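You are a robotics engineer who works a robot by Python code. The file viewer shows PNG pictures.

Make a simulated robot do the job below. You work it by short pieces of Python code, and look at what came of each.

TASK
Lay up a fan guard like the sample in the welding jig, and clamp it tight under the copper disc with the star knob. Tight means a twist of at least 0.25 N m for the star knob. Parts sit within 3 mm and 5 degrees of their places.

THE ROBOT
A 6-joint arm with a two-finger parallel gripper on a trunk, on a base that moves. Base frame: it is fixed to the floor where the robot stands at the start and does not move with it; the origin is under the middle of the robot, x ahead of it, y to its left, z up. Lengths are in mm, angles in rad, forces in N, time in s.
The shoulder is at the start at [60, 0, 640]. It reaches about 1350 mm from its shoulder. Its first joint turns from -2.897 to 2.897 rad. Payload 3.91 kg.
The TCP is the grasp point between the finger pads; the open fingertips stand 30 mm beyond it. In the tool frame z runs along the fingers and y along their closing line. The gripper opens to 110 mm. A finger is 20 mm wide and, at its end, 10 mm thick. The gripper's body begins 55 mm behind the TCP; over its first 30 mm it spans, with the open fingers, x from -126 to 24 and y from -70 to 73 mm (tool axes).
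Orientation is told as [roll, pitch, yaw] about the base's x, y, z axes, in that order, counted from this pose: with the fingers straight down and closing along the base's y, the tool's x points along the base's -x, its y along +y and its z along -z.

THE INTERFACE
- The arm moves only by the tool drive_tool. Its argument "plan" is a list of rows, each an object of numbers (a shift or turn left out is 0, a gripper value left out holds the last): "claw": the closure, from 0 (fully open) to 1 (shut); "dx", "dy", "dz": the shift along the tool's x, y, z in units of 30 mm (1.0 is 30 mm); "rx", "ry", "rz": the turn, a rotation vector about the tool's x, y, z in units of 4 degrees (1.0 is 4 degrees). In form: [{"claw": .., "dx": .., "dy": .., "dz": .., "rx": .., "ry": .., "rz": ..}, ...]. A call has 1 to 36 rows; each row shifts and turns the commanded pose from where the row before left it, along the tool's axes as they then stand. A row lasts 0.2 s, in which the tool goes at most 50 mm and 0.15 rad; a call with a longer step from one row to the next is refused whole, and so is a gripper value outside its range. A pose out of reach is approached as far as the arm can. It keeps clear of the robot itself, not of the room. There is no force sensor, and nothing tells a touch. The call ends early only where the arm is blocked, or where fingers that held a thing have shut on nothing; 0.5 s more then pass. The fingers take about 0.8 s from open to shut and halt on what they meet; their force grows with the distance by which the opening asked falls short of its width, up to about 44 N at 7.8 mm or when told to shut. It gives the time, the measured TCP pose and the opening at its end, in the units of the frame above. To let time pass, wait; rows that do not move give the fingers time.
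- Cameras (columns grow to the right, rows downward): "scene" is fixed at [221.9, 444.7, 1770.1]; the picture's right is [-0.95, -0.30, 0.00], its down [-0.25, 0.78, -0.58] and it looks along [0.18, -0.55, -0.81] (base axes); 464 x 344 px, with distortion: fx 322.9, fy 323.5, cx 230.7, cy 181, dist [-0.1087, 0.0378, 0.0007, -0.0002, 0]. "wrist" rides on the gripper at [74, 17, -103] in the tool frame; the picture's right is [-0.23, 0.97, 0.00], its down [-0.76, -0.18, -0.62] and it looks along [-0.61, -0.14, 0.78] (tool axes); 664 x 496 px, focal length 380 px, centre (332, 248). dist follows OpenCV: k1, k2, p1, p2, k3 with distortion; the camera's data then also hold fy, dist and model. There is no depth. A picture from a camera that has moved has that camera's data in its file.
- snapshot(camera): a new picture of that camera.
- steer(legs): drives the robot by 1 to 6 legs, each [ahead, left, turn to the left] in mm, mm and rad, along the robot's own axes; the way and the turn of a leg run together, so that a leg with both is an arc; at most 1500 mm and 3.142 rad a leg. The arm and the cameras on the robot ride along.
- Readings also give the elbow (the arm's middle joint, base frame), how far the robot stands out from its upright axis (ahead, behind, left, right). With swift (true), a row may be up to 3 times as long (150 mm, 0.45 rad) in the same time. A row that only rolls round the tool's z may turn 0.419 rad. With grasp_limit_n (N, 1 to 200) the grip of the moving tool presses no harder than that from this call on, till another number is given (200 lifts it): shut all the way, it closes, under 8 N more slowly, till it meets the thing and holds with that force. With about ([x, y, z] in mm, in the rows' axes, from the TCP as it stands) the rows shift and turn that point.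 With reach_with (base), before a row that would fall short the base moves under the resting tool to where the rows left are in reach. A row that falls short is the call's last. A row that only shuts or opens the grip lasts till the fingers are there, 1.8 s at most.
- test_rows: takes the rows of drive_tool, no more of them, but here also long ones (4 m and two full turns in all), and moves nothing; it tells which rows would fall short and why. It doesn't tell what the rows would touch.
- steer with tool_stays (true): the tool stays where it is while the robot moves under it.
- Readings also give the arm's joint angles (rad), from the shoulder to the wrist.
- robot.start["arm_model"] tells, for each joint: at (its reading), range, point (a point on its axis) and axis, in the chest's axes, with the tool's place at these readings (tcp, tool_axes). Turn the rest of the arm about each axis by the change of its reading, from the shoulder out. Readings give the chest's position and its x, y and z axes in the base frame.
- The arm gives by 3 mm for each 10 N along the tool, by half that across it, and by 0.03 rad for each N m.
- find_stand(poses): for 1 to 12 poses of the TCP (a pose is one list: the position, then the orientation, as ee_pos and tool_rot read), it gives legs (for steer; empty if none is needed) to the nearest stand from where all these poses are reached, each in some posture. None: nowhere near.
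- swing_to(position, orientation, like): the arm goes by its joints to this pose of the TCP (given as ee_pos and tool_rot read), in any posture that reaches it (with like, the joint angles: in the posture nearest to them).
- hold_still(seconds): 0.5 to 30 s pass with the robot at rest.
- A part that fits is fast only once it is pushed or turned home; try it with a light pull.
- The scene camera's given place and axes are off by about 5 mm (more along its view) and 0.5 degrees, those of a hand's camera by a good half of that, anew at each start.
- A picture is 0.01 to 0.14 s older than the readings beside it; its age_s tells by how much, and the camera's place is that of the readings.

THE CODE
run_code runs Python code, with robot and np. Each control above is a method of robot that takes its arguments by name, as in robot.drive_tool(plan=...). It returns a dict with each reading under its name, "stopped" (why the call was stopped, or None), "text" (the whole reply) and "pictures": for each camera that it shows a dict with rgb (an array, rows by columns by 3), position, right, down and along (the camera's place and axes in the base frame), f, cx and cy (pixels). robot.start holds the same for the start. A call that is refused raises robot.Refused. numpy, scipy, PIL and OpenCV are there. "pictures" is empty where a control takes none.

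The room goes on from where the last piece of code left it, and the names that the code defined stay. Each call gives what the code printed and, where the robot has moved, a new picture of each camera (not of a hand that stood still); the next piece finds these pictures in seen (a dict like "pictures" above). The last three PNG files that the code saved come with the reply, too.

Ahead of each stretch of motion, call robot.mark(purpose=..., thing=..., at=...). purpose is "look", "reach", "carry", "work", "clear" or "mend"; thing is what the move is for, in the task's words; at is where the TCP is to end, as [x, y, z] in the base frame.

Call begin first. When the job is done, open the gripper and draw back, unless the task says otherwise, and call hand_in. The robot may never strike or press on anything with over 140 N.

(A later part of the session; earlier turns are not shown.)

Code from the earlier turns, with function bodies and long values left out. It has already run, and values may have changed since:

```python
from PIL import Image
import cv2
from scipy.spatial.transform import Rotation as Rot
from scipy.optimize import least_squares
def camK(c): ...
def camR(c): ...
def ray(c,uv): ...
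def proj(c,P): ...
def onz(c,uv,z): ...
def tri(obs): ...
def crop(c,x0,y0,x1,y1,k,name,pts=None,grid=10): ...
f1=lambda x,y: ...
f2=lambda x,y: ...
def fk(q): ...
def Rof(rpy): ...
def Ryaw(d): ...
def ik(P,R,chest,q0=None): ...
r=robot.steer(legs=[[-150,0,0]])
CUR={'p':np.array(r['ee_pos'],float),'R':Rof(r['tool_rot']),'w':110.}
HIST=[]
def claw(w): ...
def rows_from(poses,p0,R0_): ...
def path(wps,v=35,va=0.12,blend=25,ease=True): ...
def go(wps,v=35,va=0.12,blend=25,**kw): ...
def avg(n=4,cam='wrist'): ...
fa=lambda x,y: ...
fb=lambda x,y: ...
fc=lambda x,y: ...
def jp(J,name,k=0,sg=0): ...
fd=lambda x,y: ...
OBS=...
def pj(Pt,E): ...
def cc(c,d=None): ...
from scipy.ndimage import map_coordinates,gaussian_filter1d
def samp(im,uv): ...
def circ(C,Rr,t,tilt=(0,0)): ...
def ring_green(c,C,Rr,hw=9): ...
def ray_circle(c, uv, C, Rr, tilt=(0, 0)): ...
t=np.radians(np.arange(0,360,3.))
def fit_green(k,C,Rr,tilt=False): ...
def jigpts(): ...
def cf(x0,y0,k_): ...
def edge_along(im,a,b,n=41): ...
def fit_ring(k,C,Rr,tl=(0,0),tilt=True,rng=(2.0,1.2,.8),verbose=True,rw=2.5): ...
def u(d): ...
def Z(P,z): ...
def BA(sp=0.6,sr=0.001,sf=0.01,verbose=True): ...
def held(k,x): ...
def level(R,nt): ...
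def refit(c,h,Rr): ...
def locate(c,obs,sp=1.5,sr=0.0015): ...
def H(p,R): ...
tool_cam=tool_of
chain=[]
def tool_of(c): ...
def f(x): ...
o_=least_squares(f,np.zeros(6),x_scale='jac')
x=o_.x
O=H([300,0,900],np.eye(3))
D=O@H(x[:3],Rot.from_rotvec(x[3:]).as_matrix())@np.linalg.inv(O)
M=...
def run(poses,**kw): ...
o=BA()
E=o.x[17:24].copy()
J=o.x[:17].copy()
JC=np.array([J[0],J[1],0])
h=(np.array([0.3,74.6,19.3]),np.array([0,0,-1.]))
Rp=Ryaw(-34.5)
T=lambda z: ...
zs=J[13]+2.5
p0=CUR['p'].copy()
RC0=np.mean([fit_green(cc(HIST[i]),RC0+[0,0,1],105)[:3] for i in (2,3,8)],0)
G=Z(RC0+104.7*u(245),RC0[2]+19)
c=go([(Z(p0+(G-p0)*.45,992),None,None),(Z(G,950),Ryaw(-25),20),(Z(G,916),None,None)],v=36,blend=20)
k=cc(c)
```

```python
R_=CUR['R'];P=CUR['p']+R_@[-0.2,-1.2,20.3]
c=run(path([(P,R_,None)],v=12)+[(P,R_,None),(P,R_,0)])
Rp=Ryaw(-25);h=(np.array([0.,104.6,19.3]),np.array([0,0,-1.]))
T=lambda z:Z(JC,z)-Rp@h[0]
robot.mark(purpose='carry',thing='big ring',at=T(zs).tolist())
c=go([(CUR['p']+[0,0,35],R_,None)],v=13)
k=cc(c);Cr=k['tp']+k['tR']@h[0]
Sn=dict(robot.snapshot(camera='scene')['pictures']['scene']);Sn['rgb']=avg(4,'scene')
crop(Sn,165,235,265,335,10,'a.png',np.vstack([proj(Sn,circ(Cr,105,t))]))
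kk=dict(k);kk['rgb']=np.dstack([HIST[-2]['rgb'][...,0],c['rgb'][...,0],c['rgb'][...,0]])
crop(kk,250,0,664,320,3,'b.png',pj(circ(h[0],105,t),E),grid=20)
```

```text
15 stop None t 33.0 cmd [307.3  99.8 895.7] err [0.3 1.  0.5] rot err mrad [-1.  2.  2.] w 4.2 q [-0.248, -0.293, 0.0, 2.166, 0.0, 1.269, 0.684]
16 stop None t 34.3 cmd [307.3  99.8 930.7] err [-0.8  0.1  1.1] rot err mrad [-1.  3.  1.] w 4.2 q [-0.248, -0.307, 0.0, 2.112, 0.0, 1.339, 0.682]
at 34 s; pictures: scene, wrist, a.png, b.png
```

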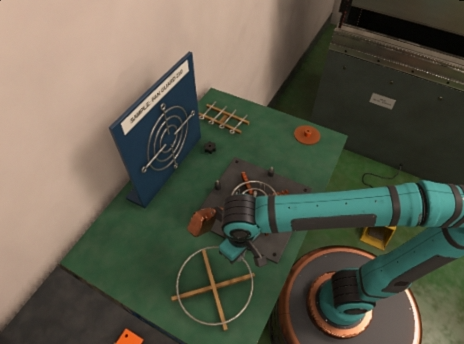

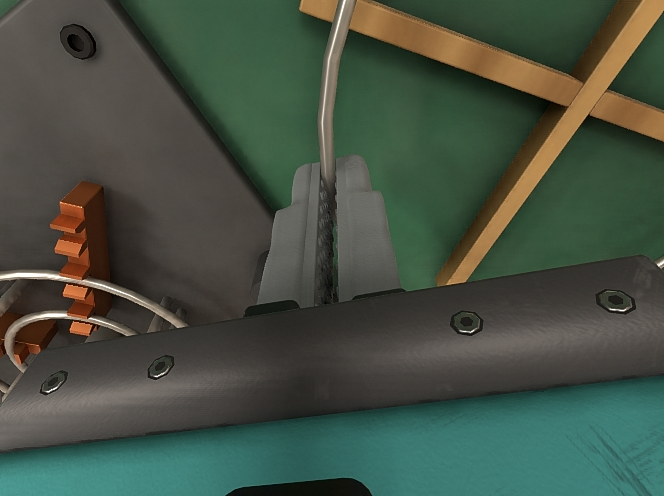

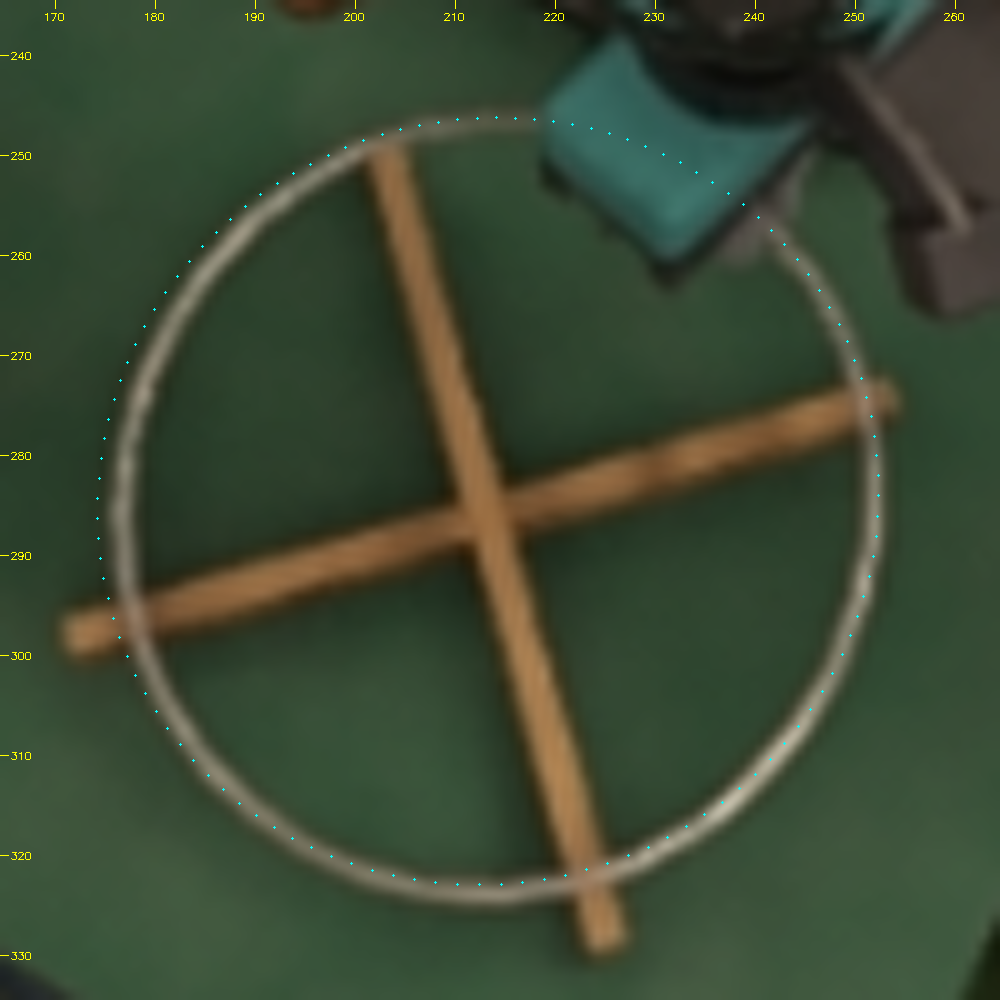

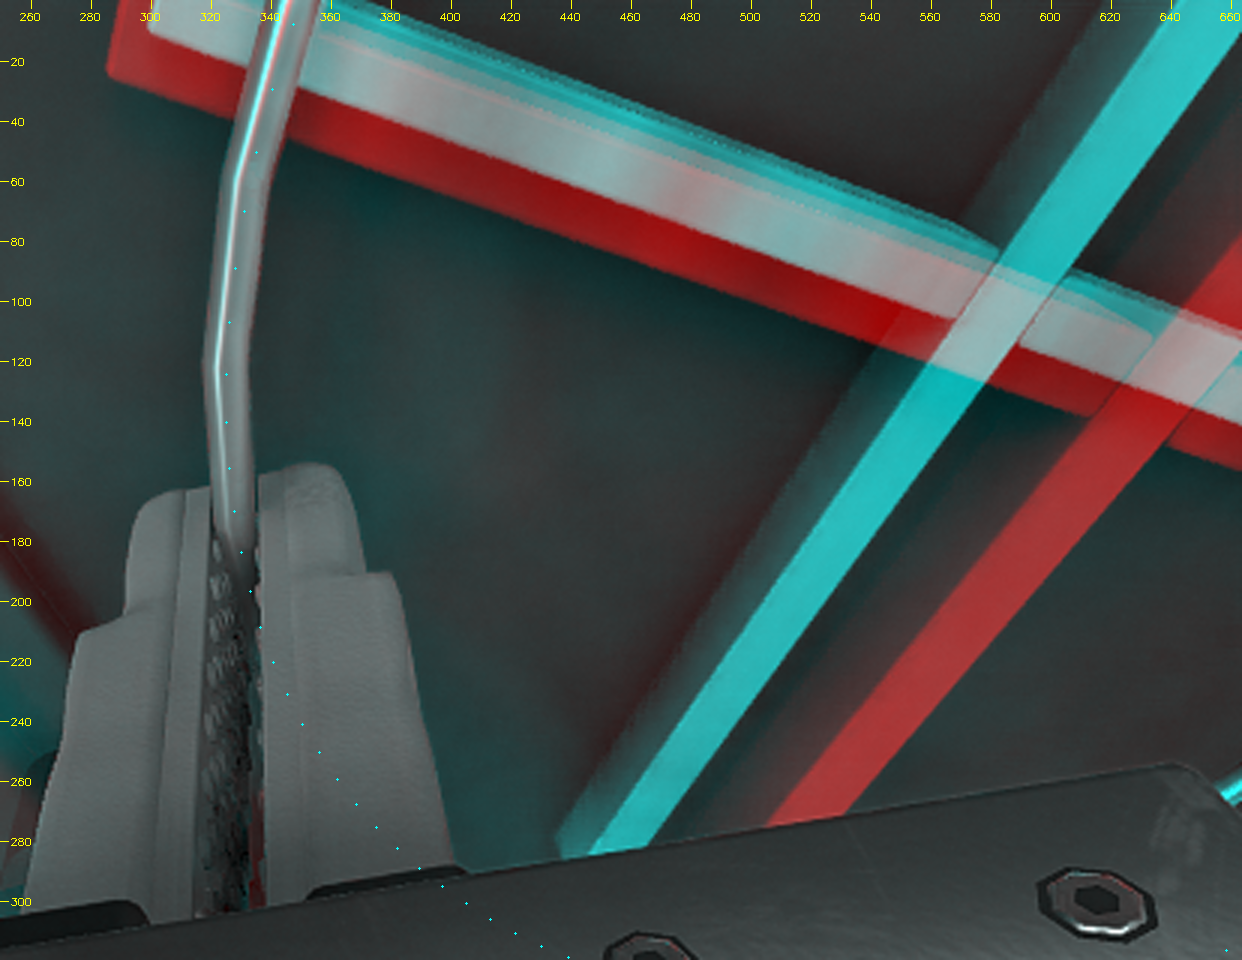

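```python
def ring_tool(a,b=0,psi=0,z0=19.3,Rr=105):
    P=circ(np.array([0,104.6,0]),Rr,np.radians(np.arange(0,360,.25)))
    return Rot.from_euler('xyz',[a,b,psi],degrees=True).apply(P)+[0,0,z0]
for a in range(0,20,2):
    uv=pj(ring_tool(a),E);m=(abs(uv[:,0]-660)<2)&(uv[:,1]>150)&(uv[:,1]<400);print(a,uv[m][:1])
print(np.degrees(np.arcsin(35/(105+105*np.cos(np.radians(30.5))))))
crop(k,600,220,664,300,10,'a.png')
crop(k,280,0,400,310,4,'b.png',pj(ring_tool(10)[::8],E))
S_a=Sn
crop(Sn,165,235,265,335,10,'c.png',proj(Sn,ring_tool(10)[::8]@k['tR'].T+k['tp']))
```

```text
0 [[661.443 315.29 ]]
2 [[661.866 305.17 ]]
4 [[661.581 294.993]]
6 [[661.57  284.347]]
8 [[661.726 273.166]]
10 [[661.938 261.39 ]]
12 [[661.265 249.538]]
14 [[661.31  236.464]]
16 [[661.827 222.027]]
18 [[661.873 206.776]]
10.31469992798814
at 34 s; pictures: a.png, b.png, c.png
```

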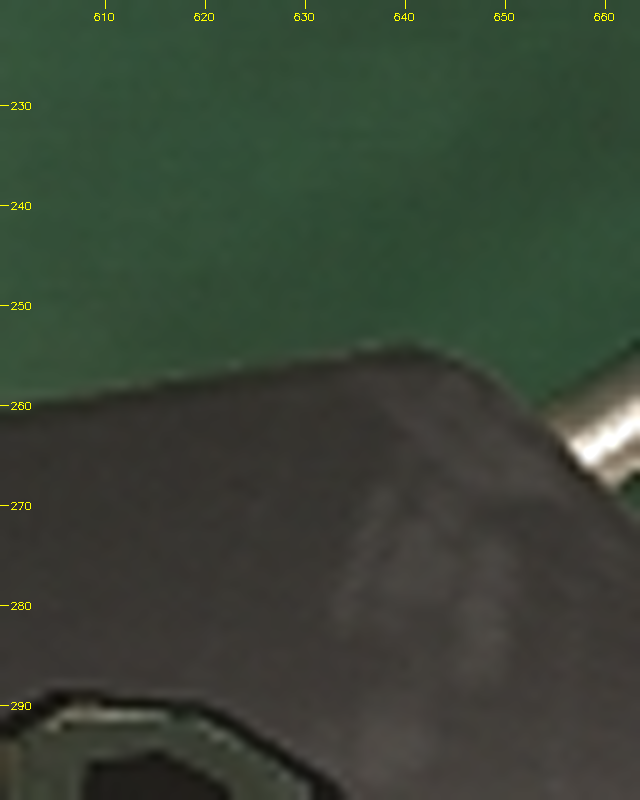

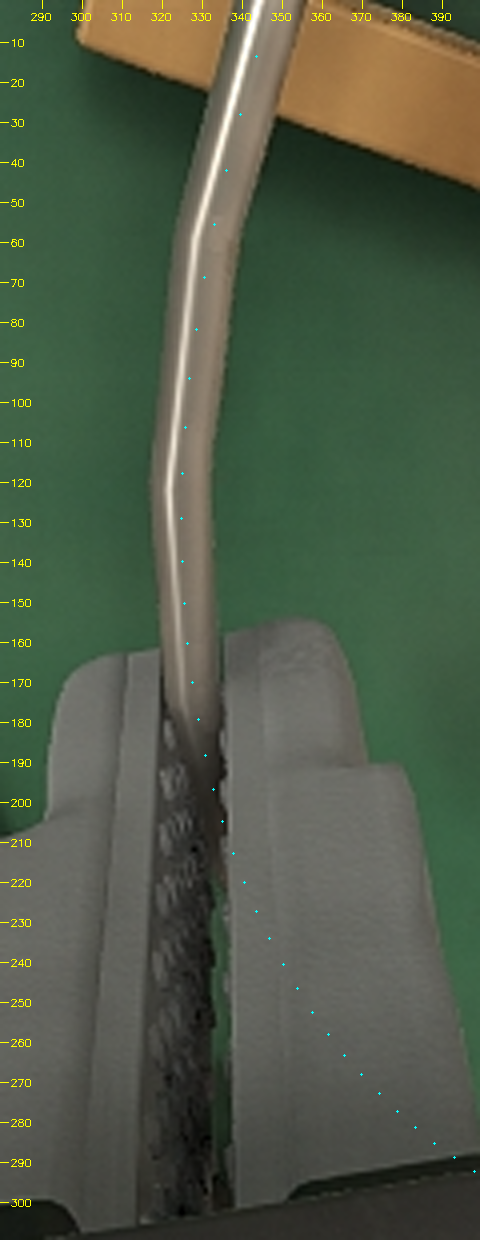

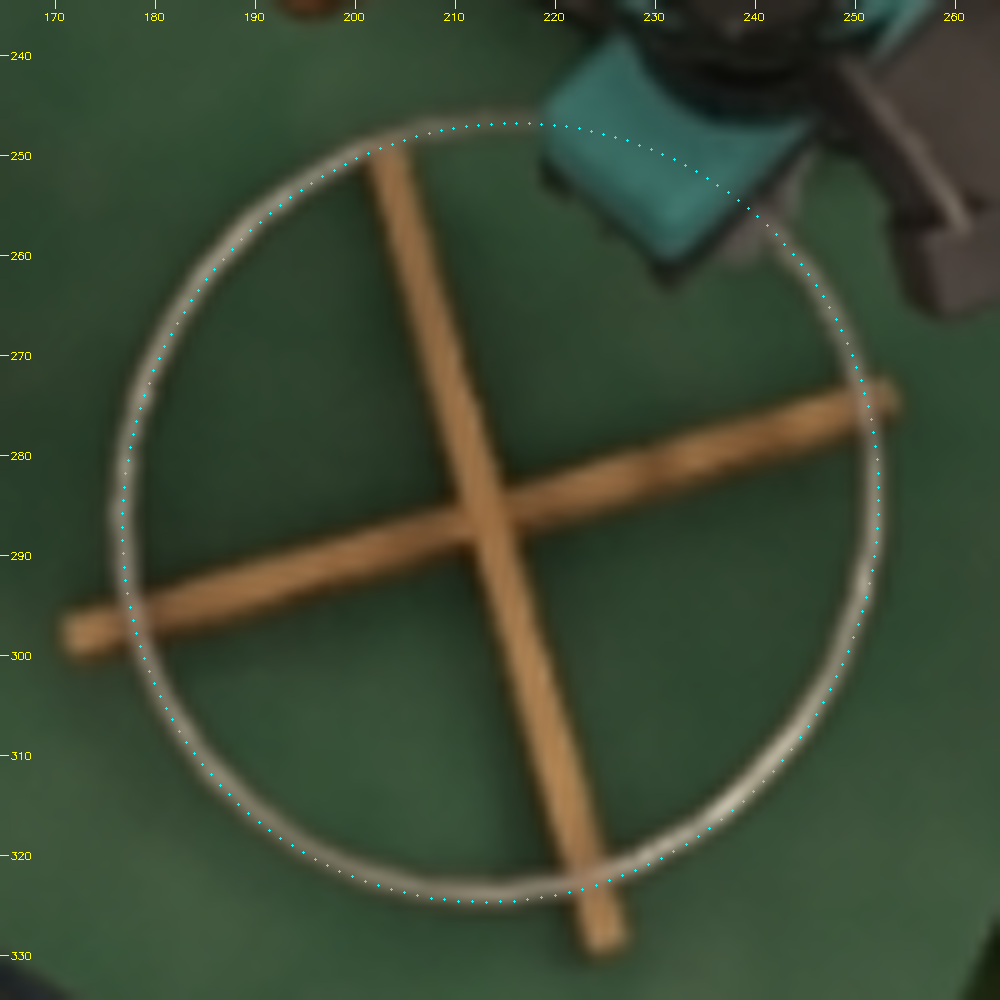

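```python
c=go([(Z(CUR['p'],1020),Ryaw(-27),None)],v=15)
c['rgb']=avg(3);k=cc(c)
crop(k,250,0,664,320,3,'a.png',np.vstack([pj(ring_tool(a)[::8],E) for a in (20,30,40)]),grid=20)
```

```text
17 stop None t 36.1 cmd [ 307.3   99.8 1020. ] err [-0.3 -0.1 -0.9] rot err mrad [2. 1. 2.] w 4.2 q [-0.246, -0.319, 0.0, 1.957, 0.002, 1.503, 0.716]
at 36 s; pictures: scene, wrist, a.png
```

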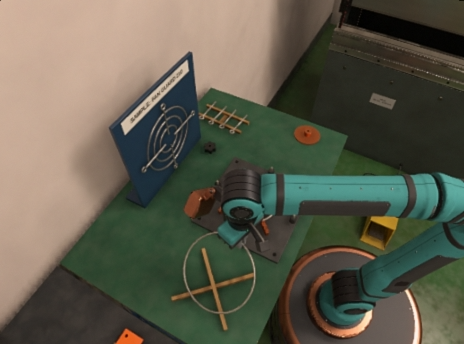

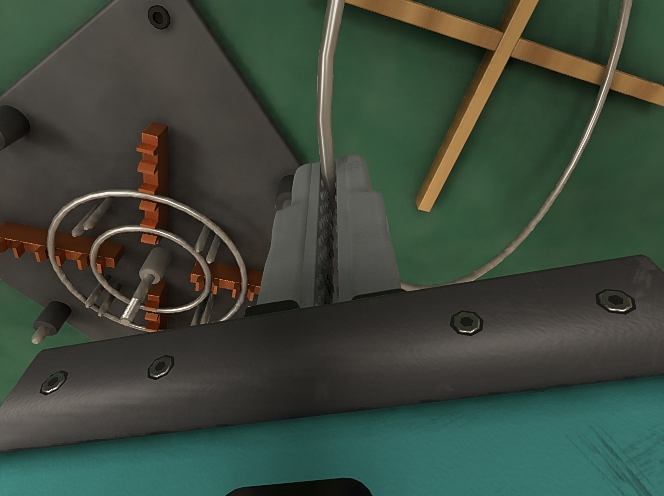

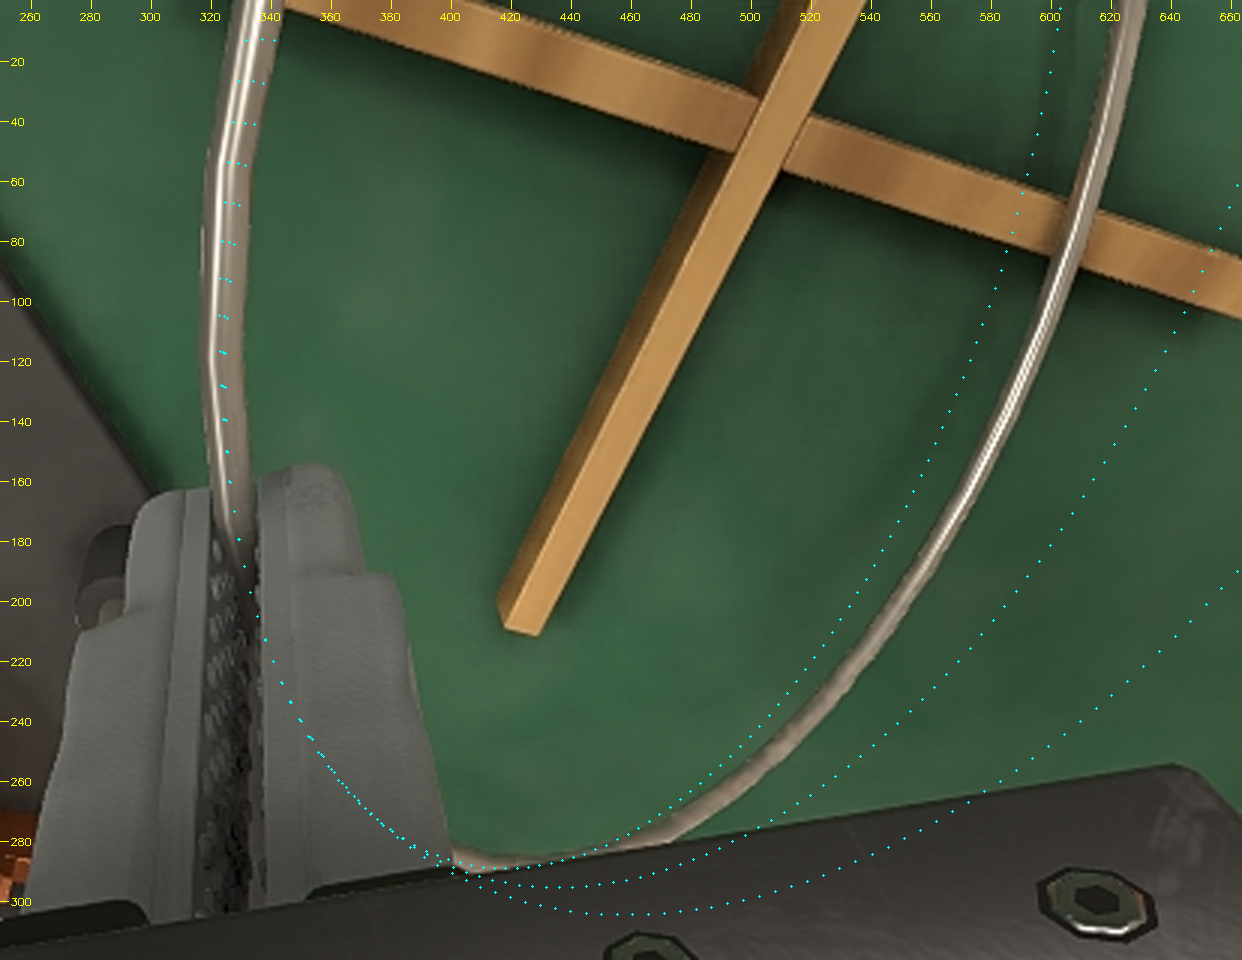

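```python
def big_pose(y,k):
    Rt=Rot.from_euler('xyz',y[:3],degrees=True).as_matrix()
    C=k['tp']+k['tR']@(Rt@[y[4],104.6,0]+[0,y[5],y[3]]);n=k['tR']@Rt@[0,0,-1]
    ax=np.cross([0,0,1],n);tl=ax/np.linalg.norm(ax)*np.arccos(n[2]);return C,tl[:2]
def fit_big(k,y0,rng=(3,1.5,.9)):
    y=np.array(y0,float);t=np.radians(np.arange(0,360,1.))
    for h_ in rng:
        C,tl=big_pose(y,k)
        P=circ(C,104.7,t,tl);tg=circ(C,104.7,t+.01,tl)-P;n=np.cross(P-k['position'],tg);n/=np.linalg.norm(n,axis=1)[:,None];n*=np.sign(np.sum(n*(P-C),1))[:,None]
        es=[]
        for sg in(-1,1):
            q,ok=edge_along(k['rgb'],proj(k,P+n*(sg*2.5-h_)),proj(k,P+n*(sg*2.5+h_)))
            ok&=~((q[:,0]<405)&(q[:,1]>155));es.append(q[ok])
        def f(y):
            C,tl=big_pose(y,k);return np.r_[ray_circle(k,es[0],C,104.7,tl)+2.5,ray_circle(k,es[1],C,104.7,tl)-2.5,y[1:3]*.05,(y[3]-19.5)*.05,y[4]*.2,y[5]*.5]
        o_=least_squares(f,y,loss='soft_l1',f_scale=.2);y=o_.x
    C,tl=big_pose(y,k);P=circ(C,104.7,t,tl)
    print('big',y,'n',len(o_.fun),'med',np.median(abs(o_.fun)).round(2),'lowest',P[P[:,2].argmin()]);return y,P
yb,P=fit_big(k,[36.5,0,0,19.5,0,0])
ang=np.degrees(np.arctan2(P[:,1]-RC0[1],P[:,0]-RC0[0]));print(P[np.argmin(abs(ang-34.5))])
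```

```text
big [34.601 -2.204  2.606 28.358 -0.098 -1.644] n 168 med 0.35 lowest [388.227 249.62  871.999]
[409.86  236.185 873.662]
at 36 s; pictures: none, as the robot has not moved
```

```python
for a in (36,37,38):
    yb,P=fit_big(k,[a,0,0,19.5,0,0],rng=(2,1.5,1.2,.9,.9))
crop(k,250,0,664,320,3,'a.png',proj(k,P[::2]),grid=20)
```

```text
big [34.797 -1.797  2.219 26.862 -0.085 -1.37 ] n 170 med 0.25 lowest [388.872 249.244 872.924]
big [35.78  -1.427  2.087 23.752 -0.077 -1.19 ] n 197 med 0.21 lowest [387.368 247.927 873.111]
big [36.032 -1.686  1.304 29.995 -0.065 -0.564] n 228 med 0.31 lowest [385.341 249.095 866.122]
at 36 s; pictures: a.png
```

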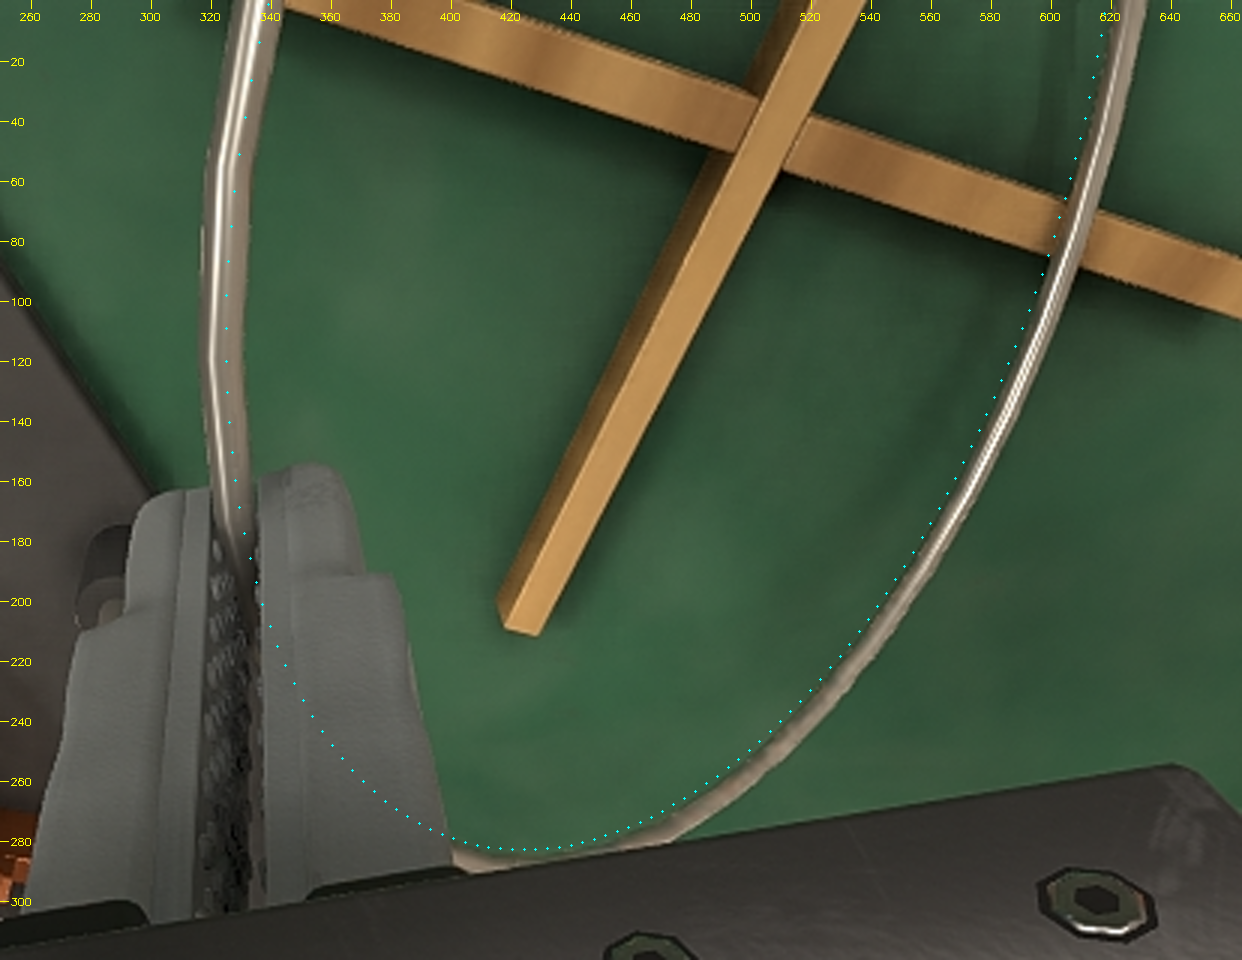

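```python
from scipy.spatial import cKDTree
def centre_pts(k,P,hpx,rw=2.5,mask=None):
    uv=proj(k,P);tg=np.gradient(uv,axis=0);tg/=np.linalg.norm(tg,axis=1)[:,None];n=tg[:,::-1]*[1,-1]
    T3=np.gradient(P,axis=0);n3=np.cross(P-k['position'],T3);n3/=np.linalg.norm(n3,axis=1)[:,None]
    w=abs(np.sum((proj(k,P+n3*rw)-uv)*n,1))
    lab=cv2.cvtColor(k['rgb'].astype(np.float32)/255,cv2.COLOR_RGB2Lab);lab[...,0]=np.minimum(lab[...,0],48)
    s_=np.arange(-hpx,hpx+.01,.2)
    def G(off): 
        q=uv[:,None]+n[:,None]*(s_[None,:]+off[:,None])[...,None]
        return np.linalg.norm(samp(lab,q+n[:,None]*1.)-samp(lab,q-n[:,None]*1.),axis=2)
    sc=gaussian_filter1d(np.sqrt(G(w)*G(-w)),2,axis=1);i=sc.argmax(1);q=uv+n*s_[i][:,None]
    ok=(i>0)&(i<len(s_)-1)&(sc.max(1)>4)&(q[:,0]>6)&(q[:,0]<657)&(q[:,1]>3)&(q[:,1]<352-0.153*q[:,0]-6)
    if mask is not None: ok&=~mask(q)
    return q[ok]
def curve_res(uv,pts):
    _,i=cKDTree(uv).query(pts);tg=np.gradient(uv,axis=0)[i];tg/=np.linalg.norm(tg,axis=1)[:,None];v=pts-uv[i];return tg[:,0]*v[:,1]-tg[:,1]*v[:,0]
fmask=lambda q:(q[:,0]<405)&(q[:,0]>255)&(q[:,1]>155)
def fit_big(k,y0,rng=(10,5,3)):
    y=np.array(y0,float);t=np.radians(np.arange(0,360,1.))
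    pts3=lambda y:(lambda C,tl:circ(C,104.7,t,tl))(*big_pose(y,k))
    for h_ in rng:
        q=centre_pts(k,pts3(y),h_,mask=fmask)
        f=lambda y:np.r_[curve_res(proj(k,pts3(y)),q),y[1:3]*.1,(y[3]-19.5)*.1,y[4]*.5,y[5]*1.]
        o_=least_squares(f,y,loss='soft_l1',f_scale=.4,diff_step=None);y=o_.x
    P=pts3(y)
    print('big',y,'n',len(o_.fun),'med',np.median(abs(o_.fun)).round(2),'lowest',P[P[:,2].argmin()]);return y,P,q
yb,P,q=fit_big(k,[36.5,0,0,19.5,0,0])
ang=np.degrees(np.arctan2(P[:,1]-RC0[1],P[:,0]-RC0[0]));print(P[np.argmin(abs(ang-34.5))])
crop(k,250,0,664,320,3,'a.png',proj(k,P[::2]),grid=20)
```

```text
big [36.36  -0.616 -0.095 21.678 -0.006 -0.275] n 136 med 0.18 lowest [382.267 250.283 873.494]
[408.162 233.545 876.186]
at 36 s; pictures: a.png
```

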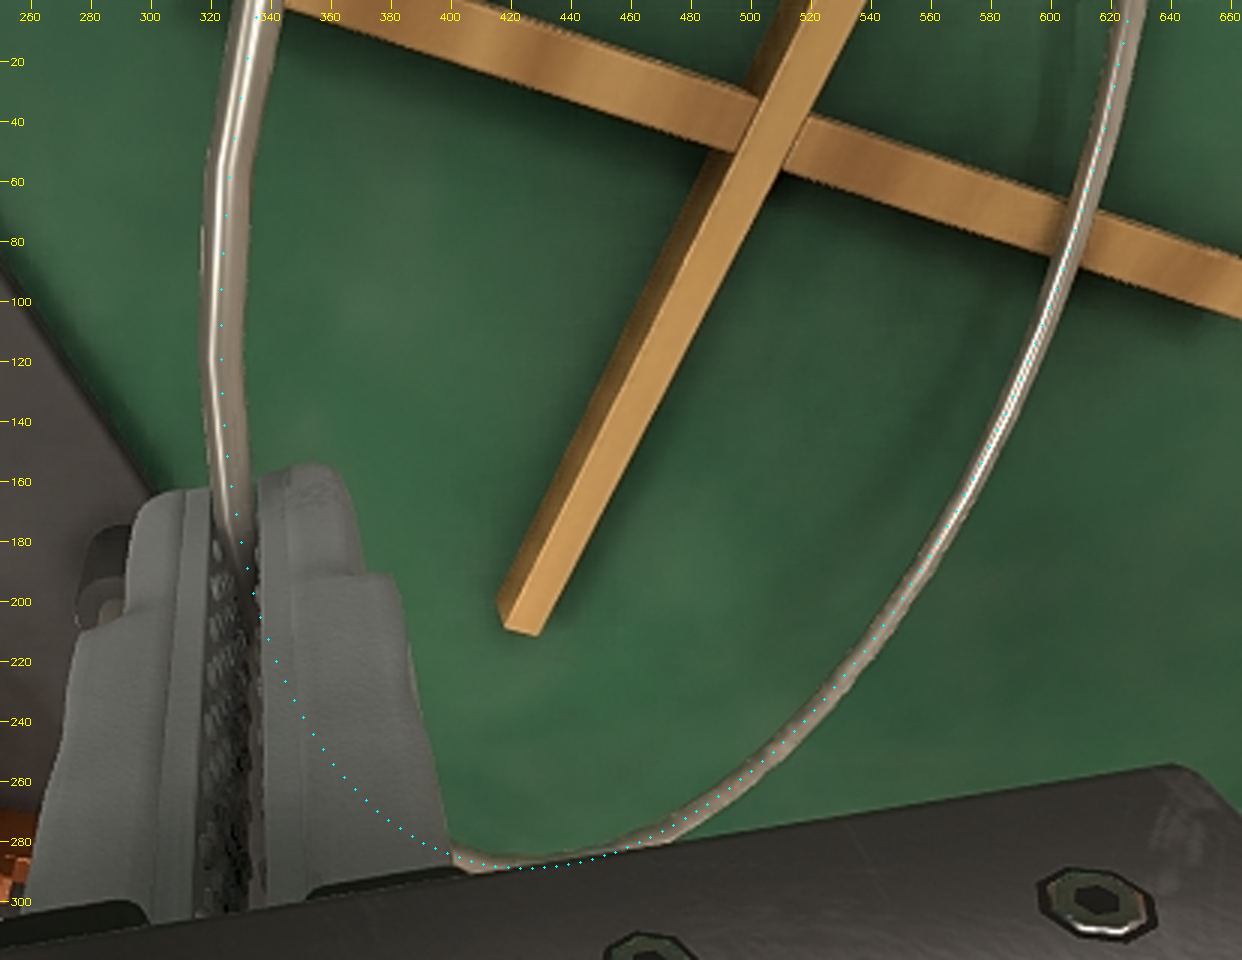

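```python
c=go([(Z(CUR['p'],1112),Ryaw(-30),None)],v=15)
c['rgb']=avg(3);k=cc(c)
crop(k,250,0,664,320,3,'a.png',np.vstack([pj(ring_tool(a,z0=22)[::8],E) for a in (40,50,60,70)]),grid=20)
```

```text
18 stop None t 38.3 cmd [ 307.3   99.8 1112. ] err [ 0.6 -0.9 -0.2] rot err mrad [-2.  0. -0.] w 4.2 q [-0.244, -0.302, 0.0, 1.777, -0.002, 1.665, 0.768]
at 38 s; pictures: scene, wrist, a.png
```

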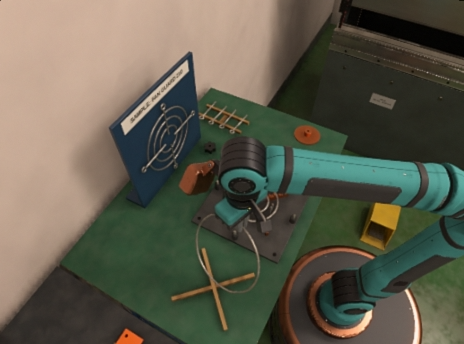

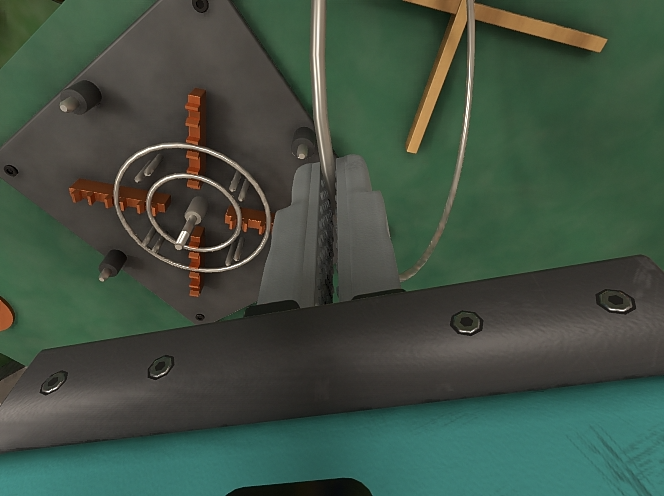

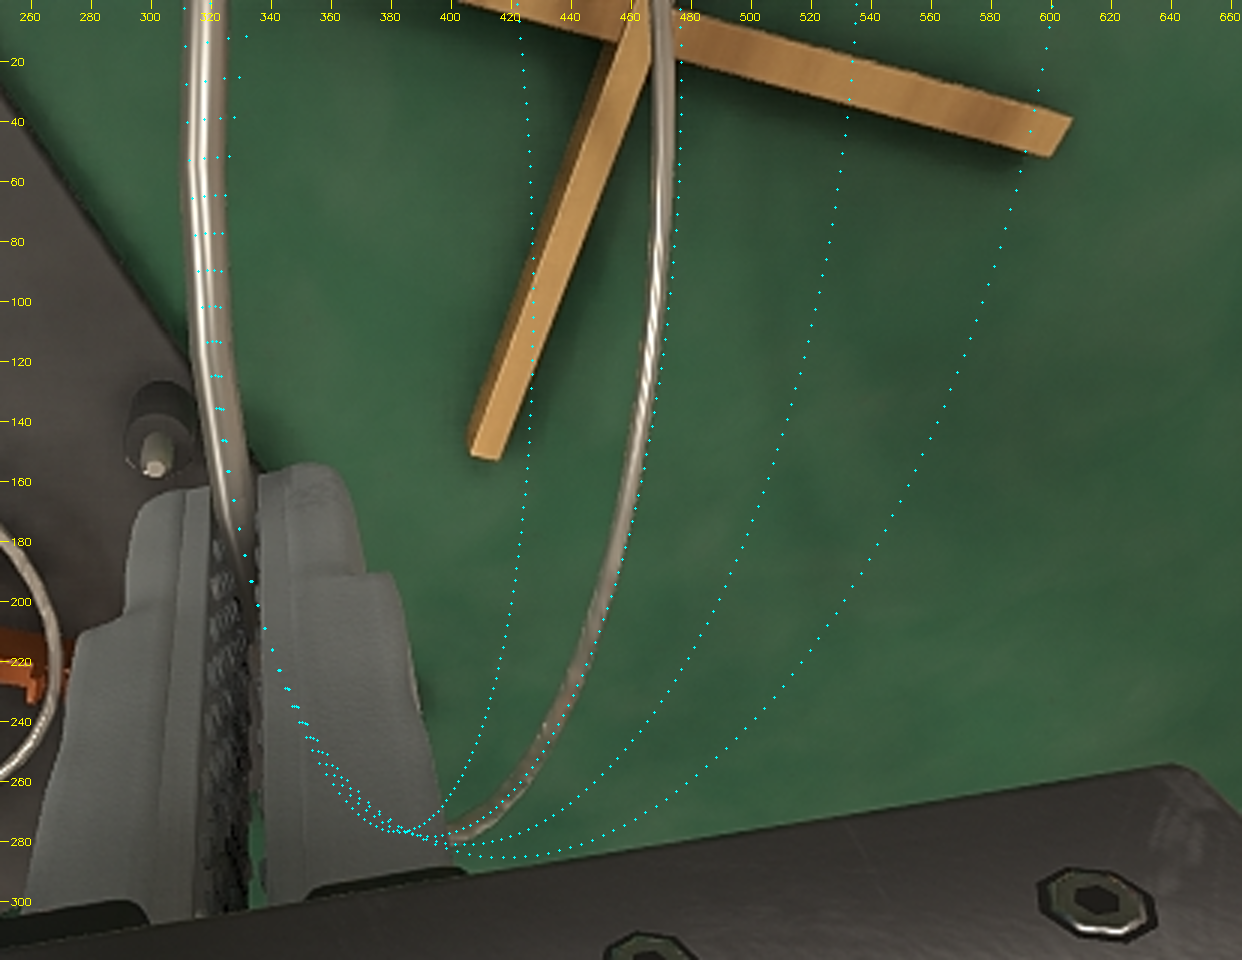

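```python
yb,P,q=fit_big(k,[60.5,0,0,23,0,0])
Rp=Ryaw(-40);L=206.7
def Tbig(a,z0,dz=0): return JC+u(50)*(102-L*np.cos(np.radians(a)))+[0,0,zs+L*np.sin(np.radians(a))+z0+dz]
G=Tbig(yb[0],yb[3],18);print(G)
robot.mark(purpose='carry',thing='big ring',at=Tbig(0,yb[3]).tolist())
p0=CUR['p']
c=go([(Z(p0+(G-p0)*.2,1135),Ryaw(-32),None),(Z(p0+(G-p0)*.95,1135),Rp,None),(G,None,None)],v=20,blend=12)
c['rgb']=avg(3);k=cc(c);yb,P,q=fit_big(k,yb)
crop(k,200,0,560,320,3,'a.png',np.vstack([proj(k,P[::3]),proj(k,jigpts())]),grid=20)
```

```text
big [61.135 -0.273 -0.21  21.462 -0.003 -0.007] n 163 med 0.19 lowest [358.831 185.784 906.921]
[ 318.306  -99.313 1112.929]
19 stop None t 41.0 cmd [ 318.3  -99.3 1112.9] err [-0.2  0.2 -0.4] rot err mrad [1. 6. 2.] w 4.2 q [0.241, -0.283, 0.0, 1.761, 0.0, 1.669, 0.454]
big [61.573 -0.078 -0.288 21.291  0.001  0.119] n 163 med 0.18 lowest [381.414 -22.757 906.887]
at 41 s; pictures: scene, wrist, a.png
```

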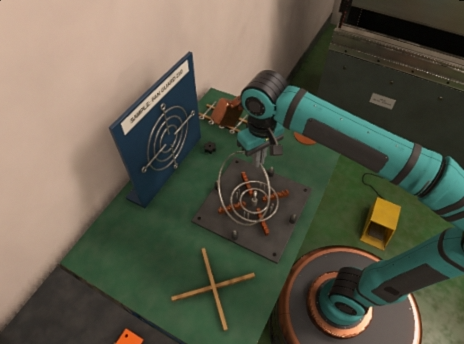

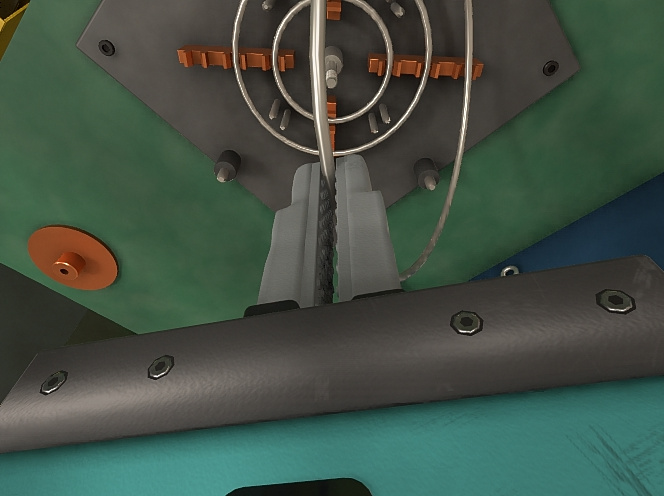

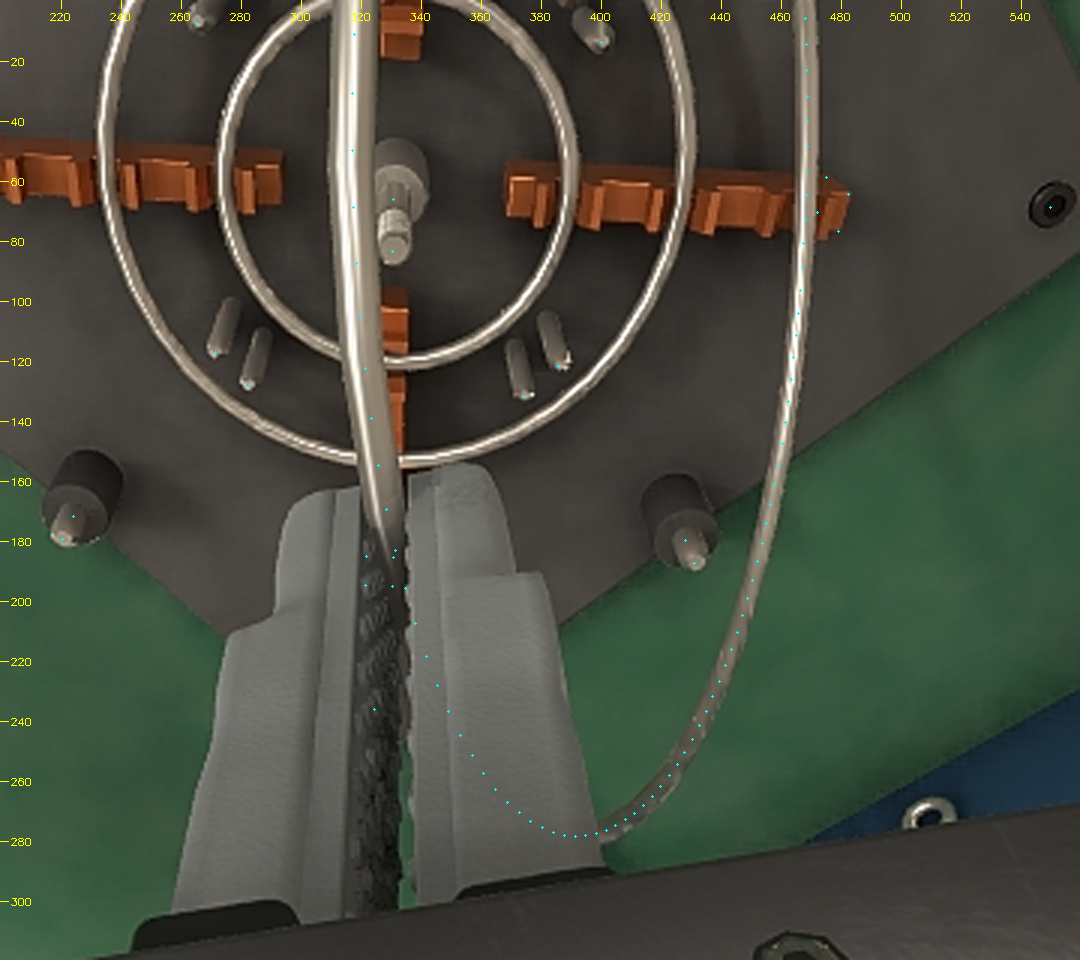

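```python
def at_comb(P,a):
    d=P-JC;ang=np.degrees(np.arctan2(d[:,1],d[:,0]));m=P[:,2]<P[:,2].min()+60;i=np.argmin(abs((ang-a+180)%360-180)+1e3*~m);return np.hypot(*d[i,:2]).round(1),P[i,2].round(1)
g=cf(200,0,3)
d=locate(c,[(('stud',),g(393,251)),(('scr',0),g(1054,204)),(('post',0),g(696,563)),(('post',3),g(62,539)),(('scr',2),(106.3,47)),(('g',0,-1),g(525,395)),(('g',3,1),g(249,384))])
k=cc(c,d);yb,P,q=fit_big(k,yb);print(at_comb(P,34.8),at_comb(P,37.2))
dr=105-at_comb(P,34.8)[0];dz=zs-at_comb(P,37.2)[1]
G=CUR['p']+u(50)*dr+[0,0,dz];off=G-Tbig(yb[0],yb[3]);print(dr,dz,off)
poses=path([(G+[0,0,9],None,None),(G,None,None)],v=8,blend=3)+[(G,Rp,None)]
a0=yb[0]
for a in np.r_[a0-1.5,np.linspace(a0-4.5,26,9),25]:
    poses.append((Tbig(a,yb[3])+off*a/a0,Rp,None))
c=run(poses);c['rgb']=avg(3);k=cc(c);yb,P,q=fit_big(k,np.r_[25,yb[1:]]);print(at_comb(P,34.8),at_comb(P,37.2))
crop(k,280,0,664,320,3,'a.png',np.vstack([proj(k,jigpts())]),grid=20)
```

```text
pose corr [ 0.131 -0.303 -0.581] [-1.419  0.737  0.111] res [ 0.2 -0.4 -0.1  0.5  0.1 -0.2  0.2 -0.3 -0.5  0.6 -0.2  0.   0.3 -0.2]
big [61.592 -0.007 -0.325 21.155  0.003  0.154] n 162 med 0.14 lowest [381.246 -23.266 906.254]
(np.float64(102.8), np.float64(909.5)) (np.float64(102.3), np.float64(908.7))
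2.200000000000003 -16.25223275421763 [0.483 0.576 1.264]
20 stop None t 44.6 cmd [ 262.2 -166.1 1001.5] err [-0.7  0.6 -0.9] rot err mrad [3. 4. 2.] w 4.2 q [0.443, -0.351, 0.0, 2.016, 0.002, 1.48, 0.251]
big [24.348 -2.176 -0.008 24.61  -0.017 -0.313] n 78 med 0.19 lowest [379.501 -16.407 889.575]
(np.float64(106.0), np.float64(892.0)) (np.float64(105.8), np.float64(891.3))
at 45 s; pictures: scene, wrist, a.png
```

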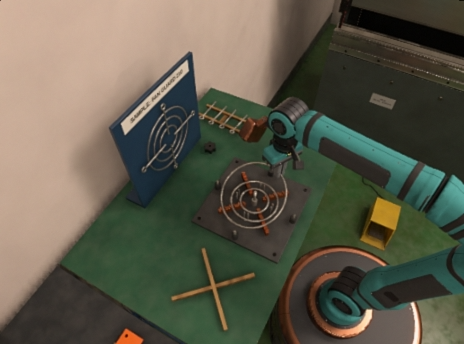

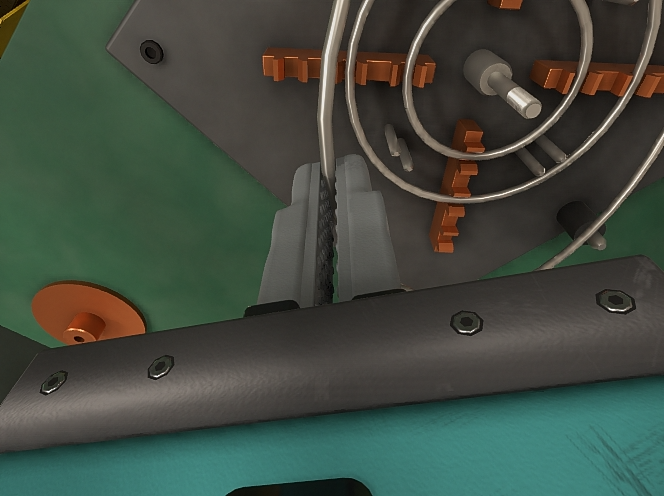

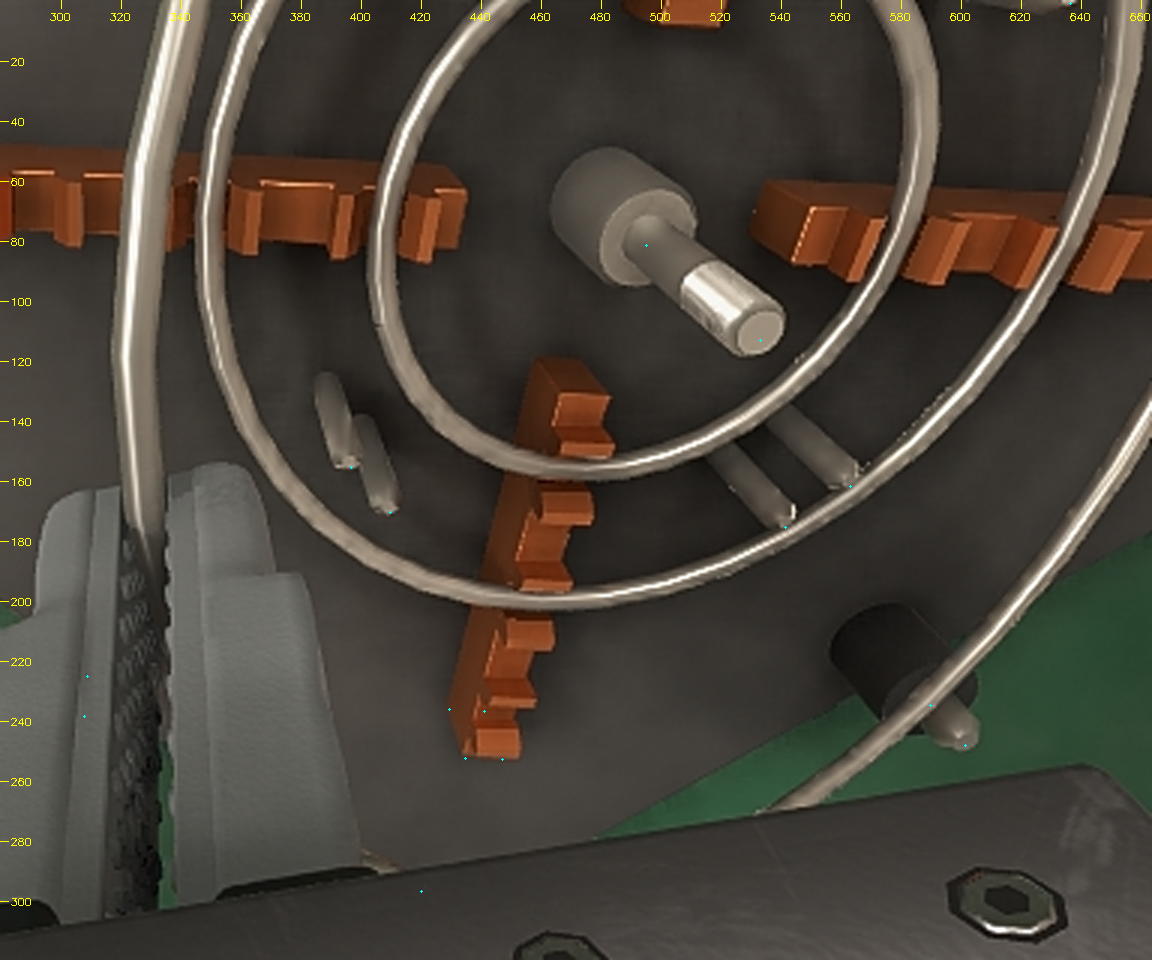

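```python
poses=[]
off=CUR['p']-Tbig(25,22.5)
for a in (23,19.5,16,12.5,9,6,3.5,1.7,.6,0):
    poses.append((Tbig(a,22.5)+off*a/25,Rp,None))
c=run(poses);c['rgb']=avg(3);k=cc(c);fit_ring(k,Z(JC,zs),75,tilt=False)
crop(k,200,0,664,320,3,'a.png',np.vstack([proj(k,jigpts()),proj(k,circ(Z(JC,zs),105,t))]),grid=20)
Sn=dict(robot.snapshot(camera='scene')['pictures']['scene']);Sn['rgb']=avg(4,'scene')
crop(Sn,200,150,310,250,10,'b.png',proj(Sn,circ(Z(JC,zs),105,t)))
```

```text
21 stop None t 47.3 cmd [ 249.6 -181.2  914.9] err [ 0.3 -0.8  0.4] rot err mrad [4. 3. 1.] w 4.2 q [0.494, -0.346, 0.0, 2.169, 0.003, 1.321, 0.202]
ring 75 [ 317.083 -100.634  892.765] tilt deg [-0. -0.] n 91 med 0.08 in tool [  0.581 105.488  22.749]
at 47 s; pictures: scene, wrist, a.png, b.png
```

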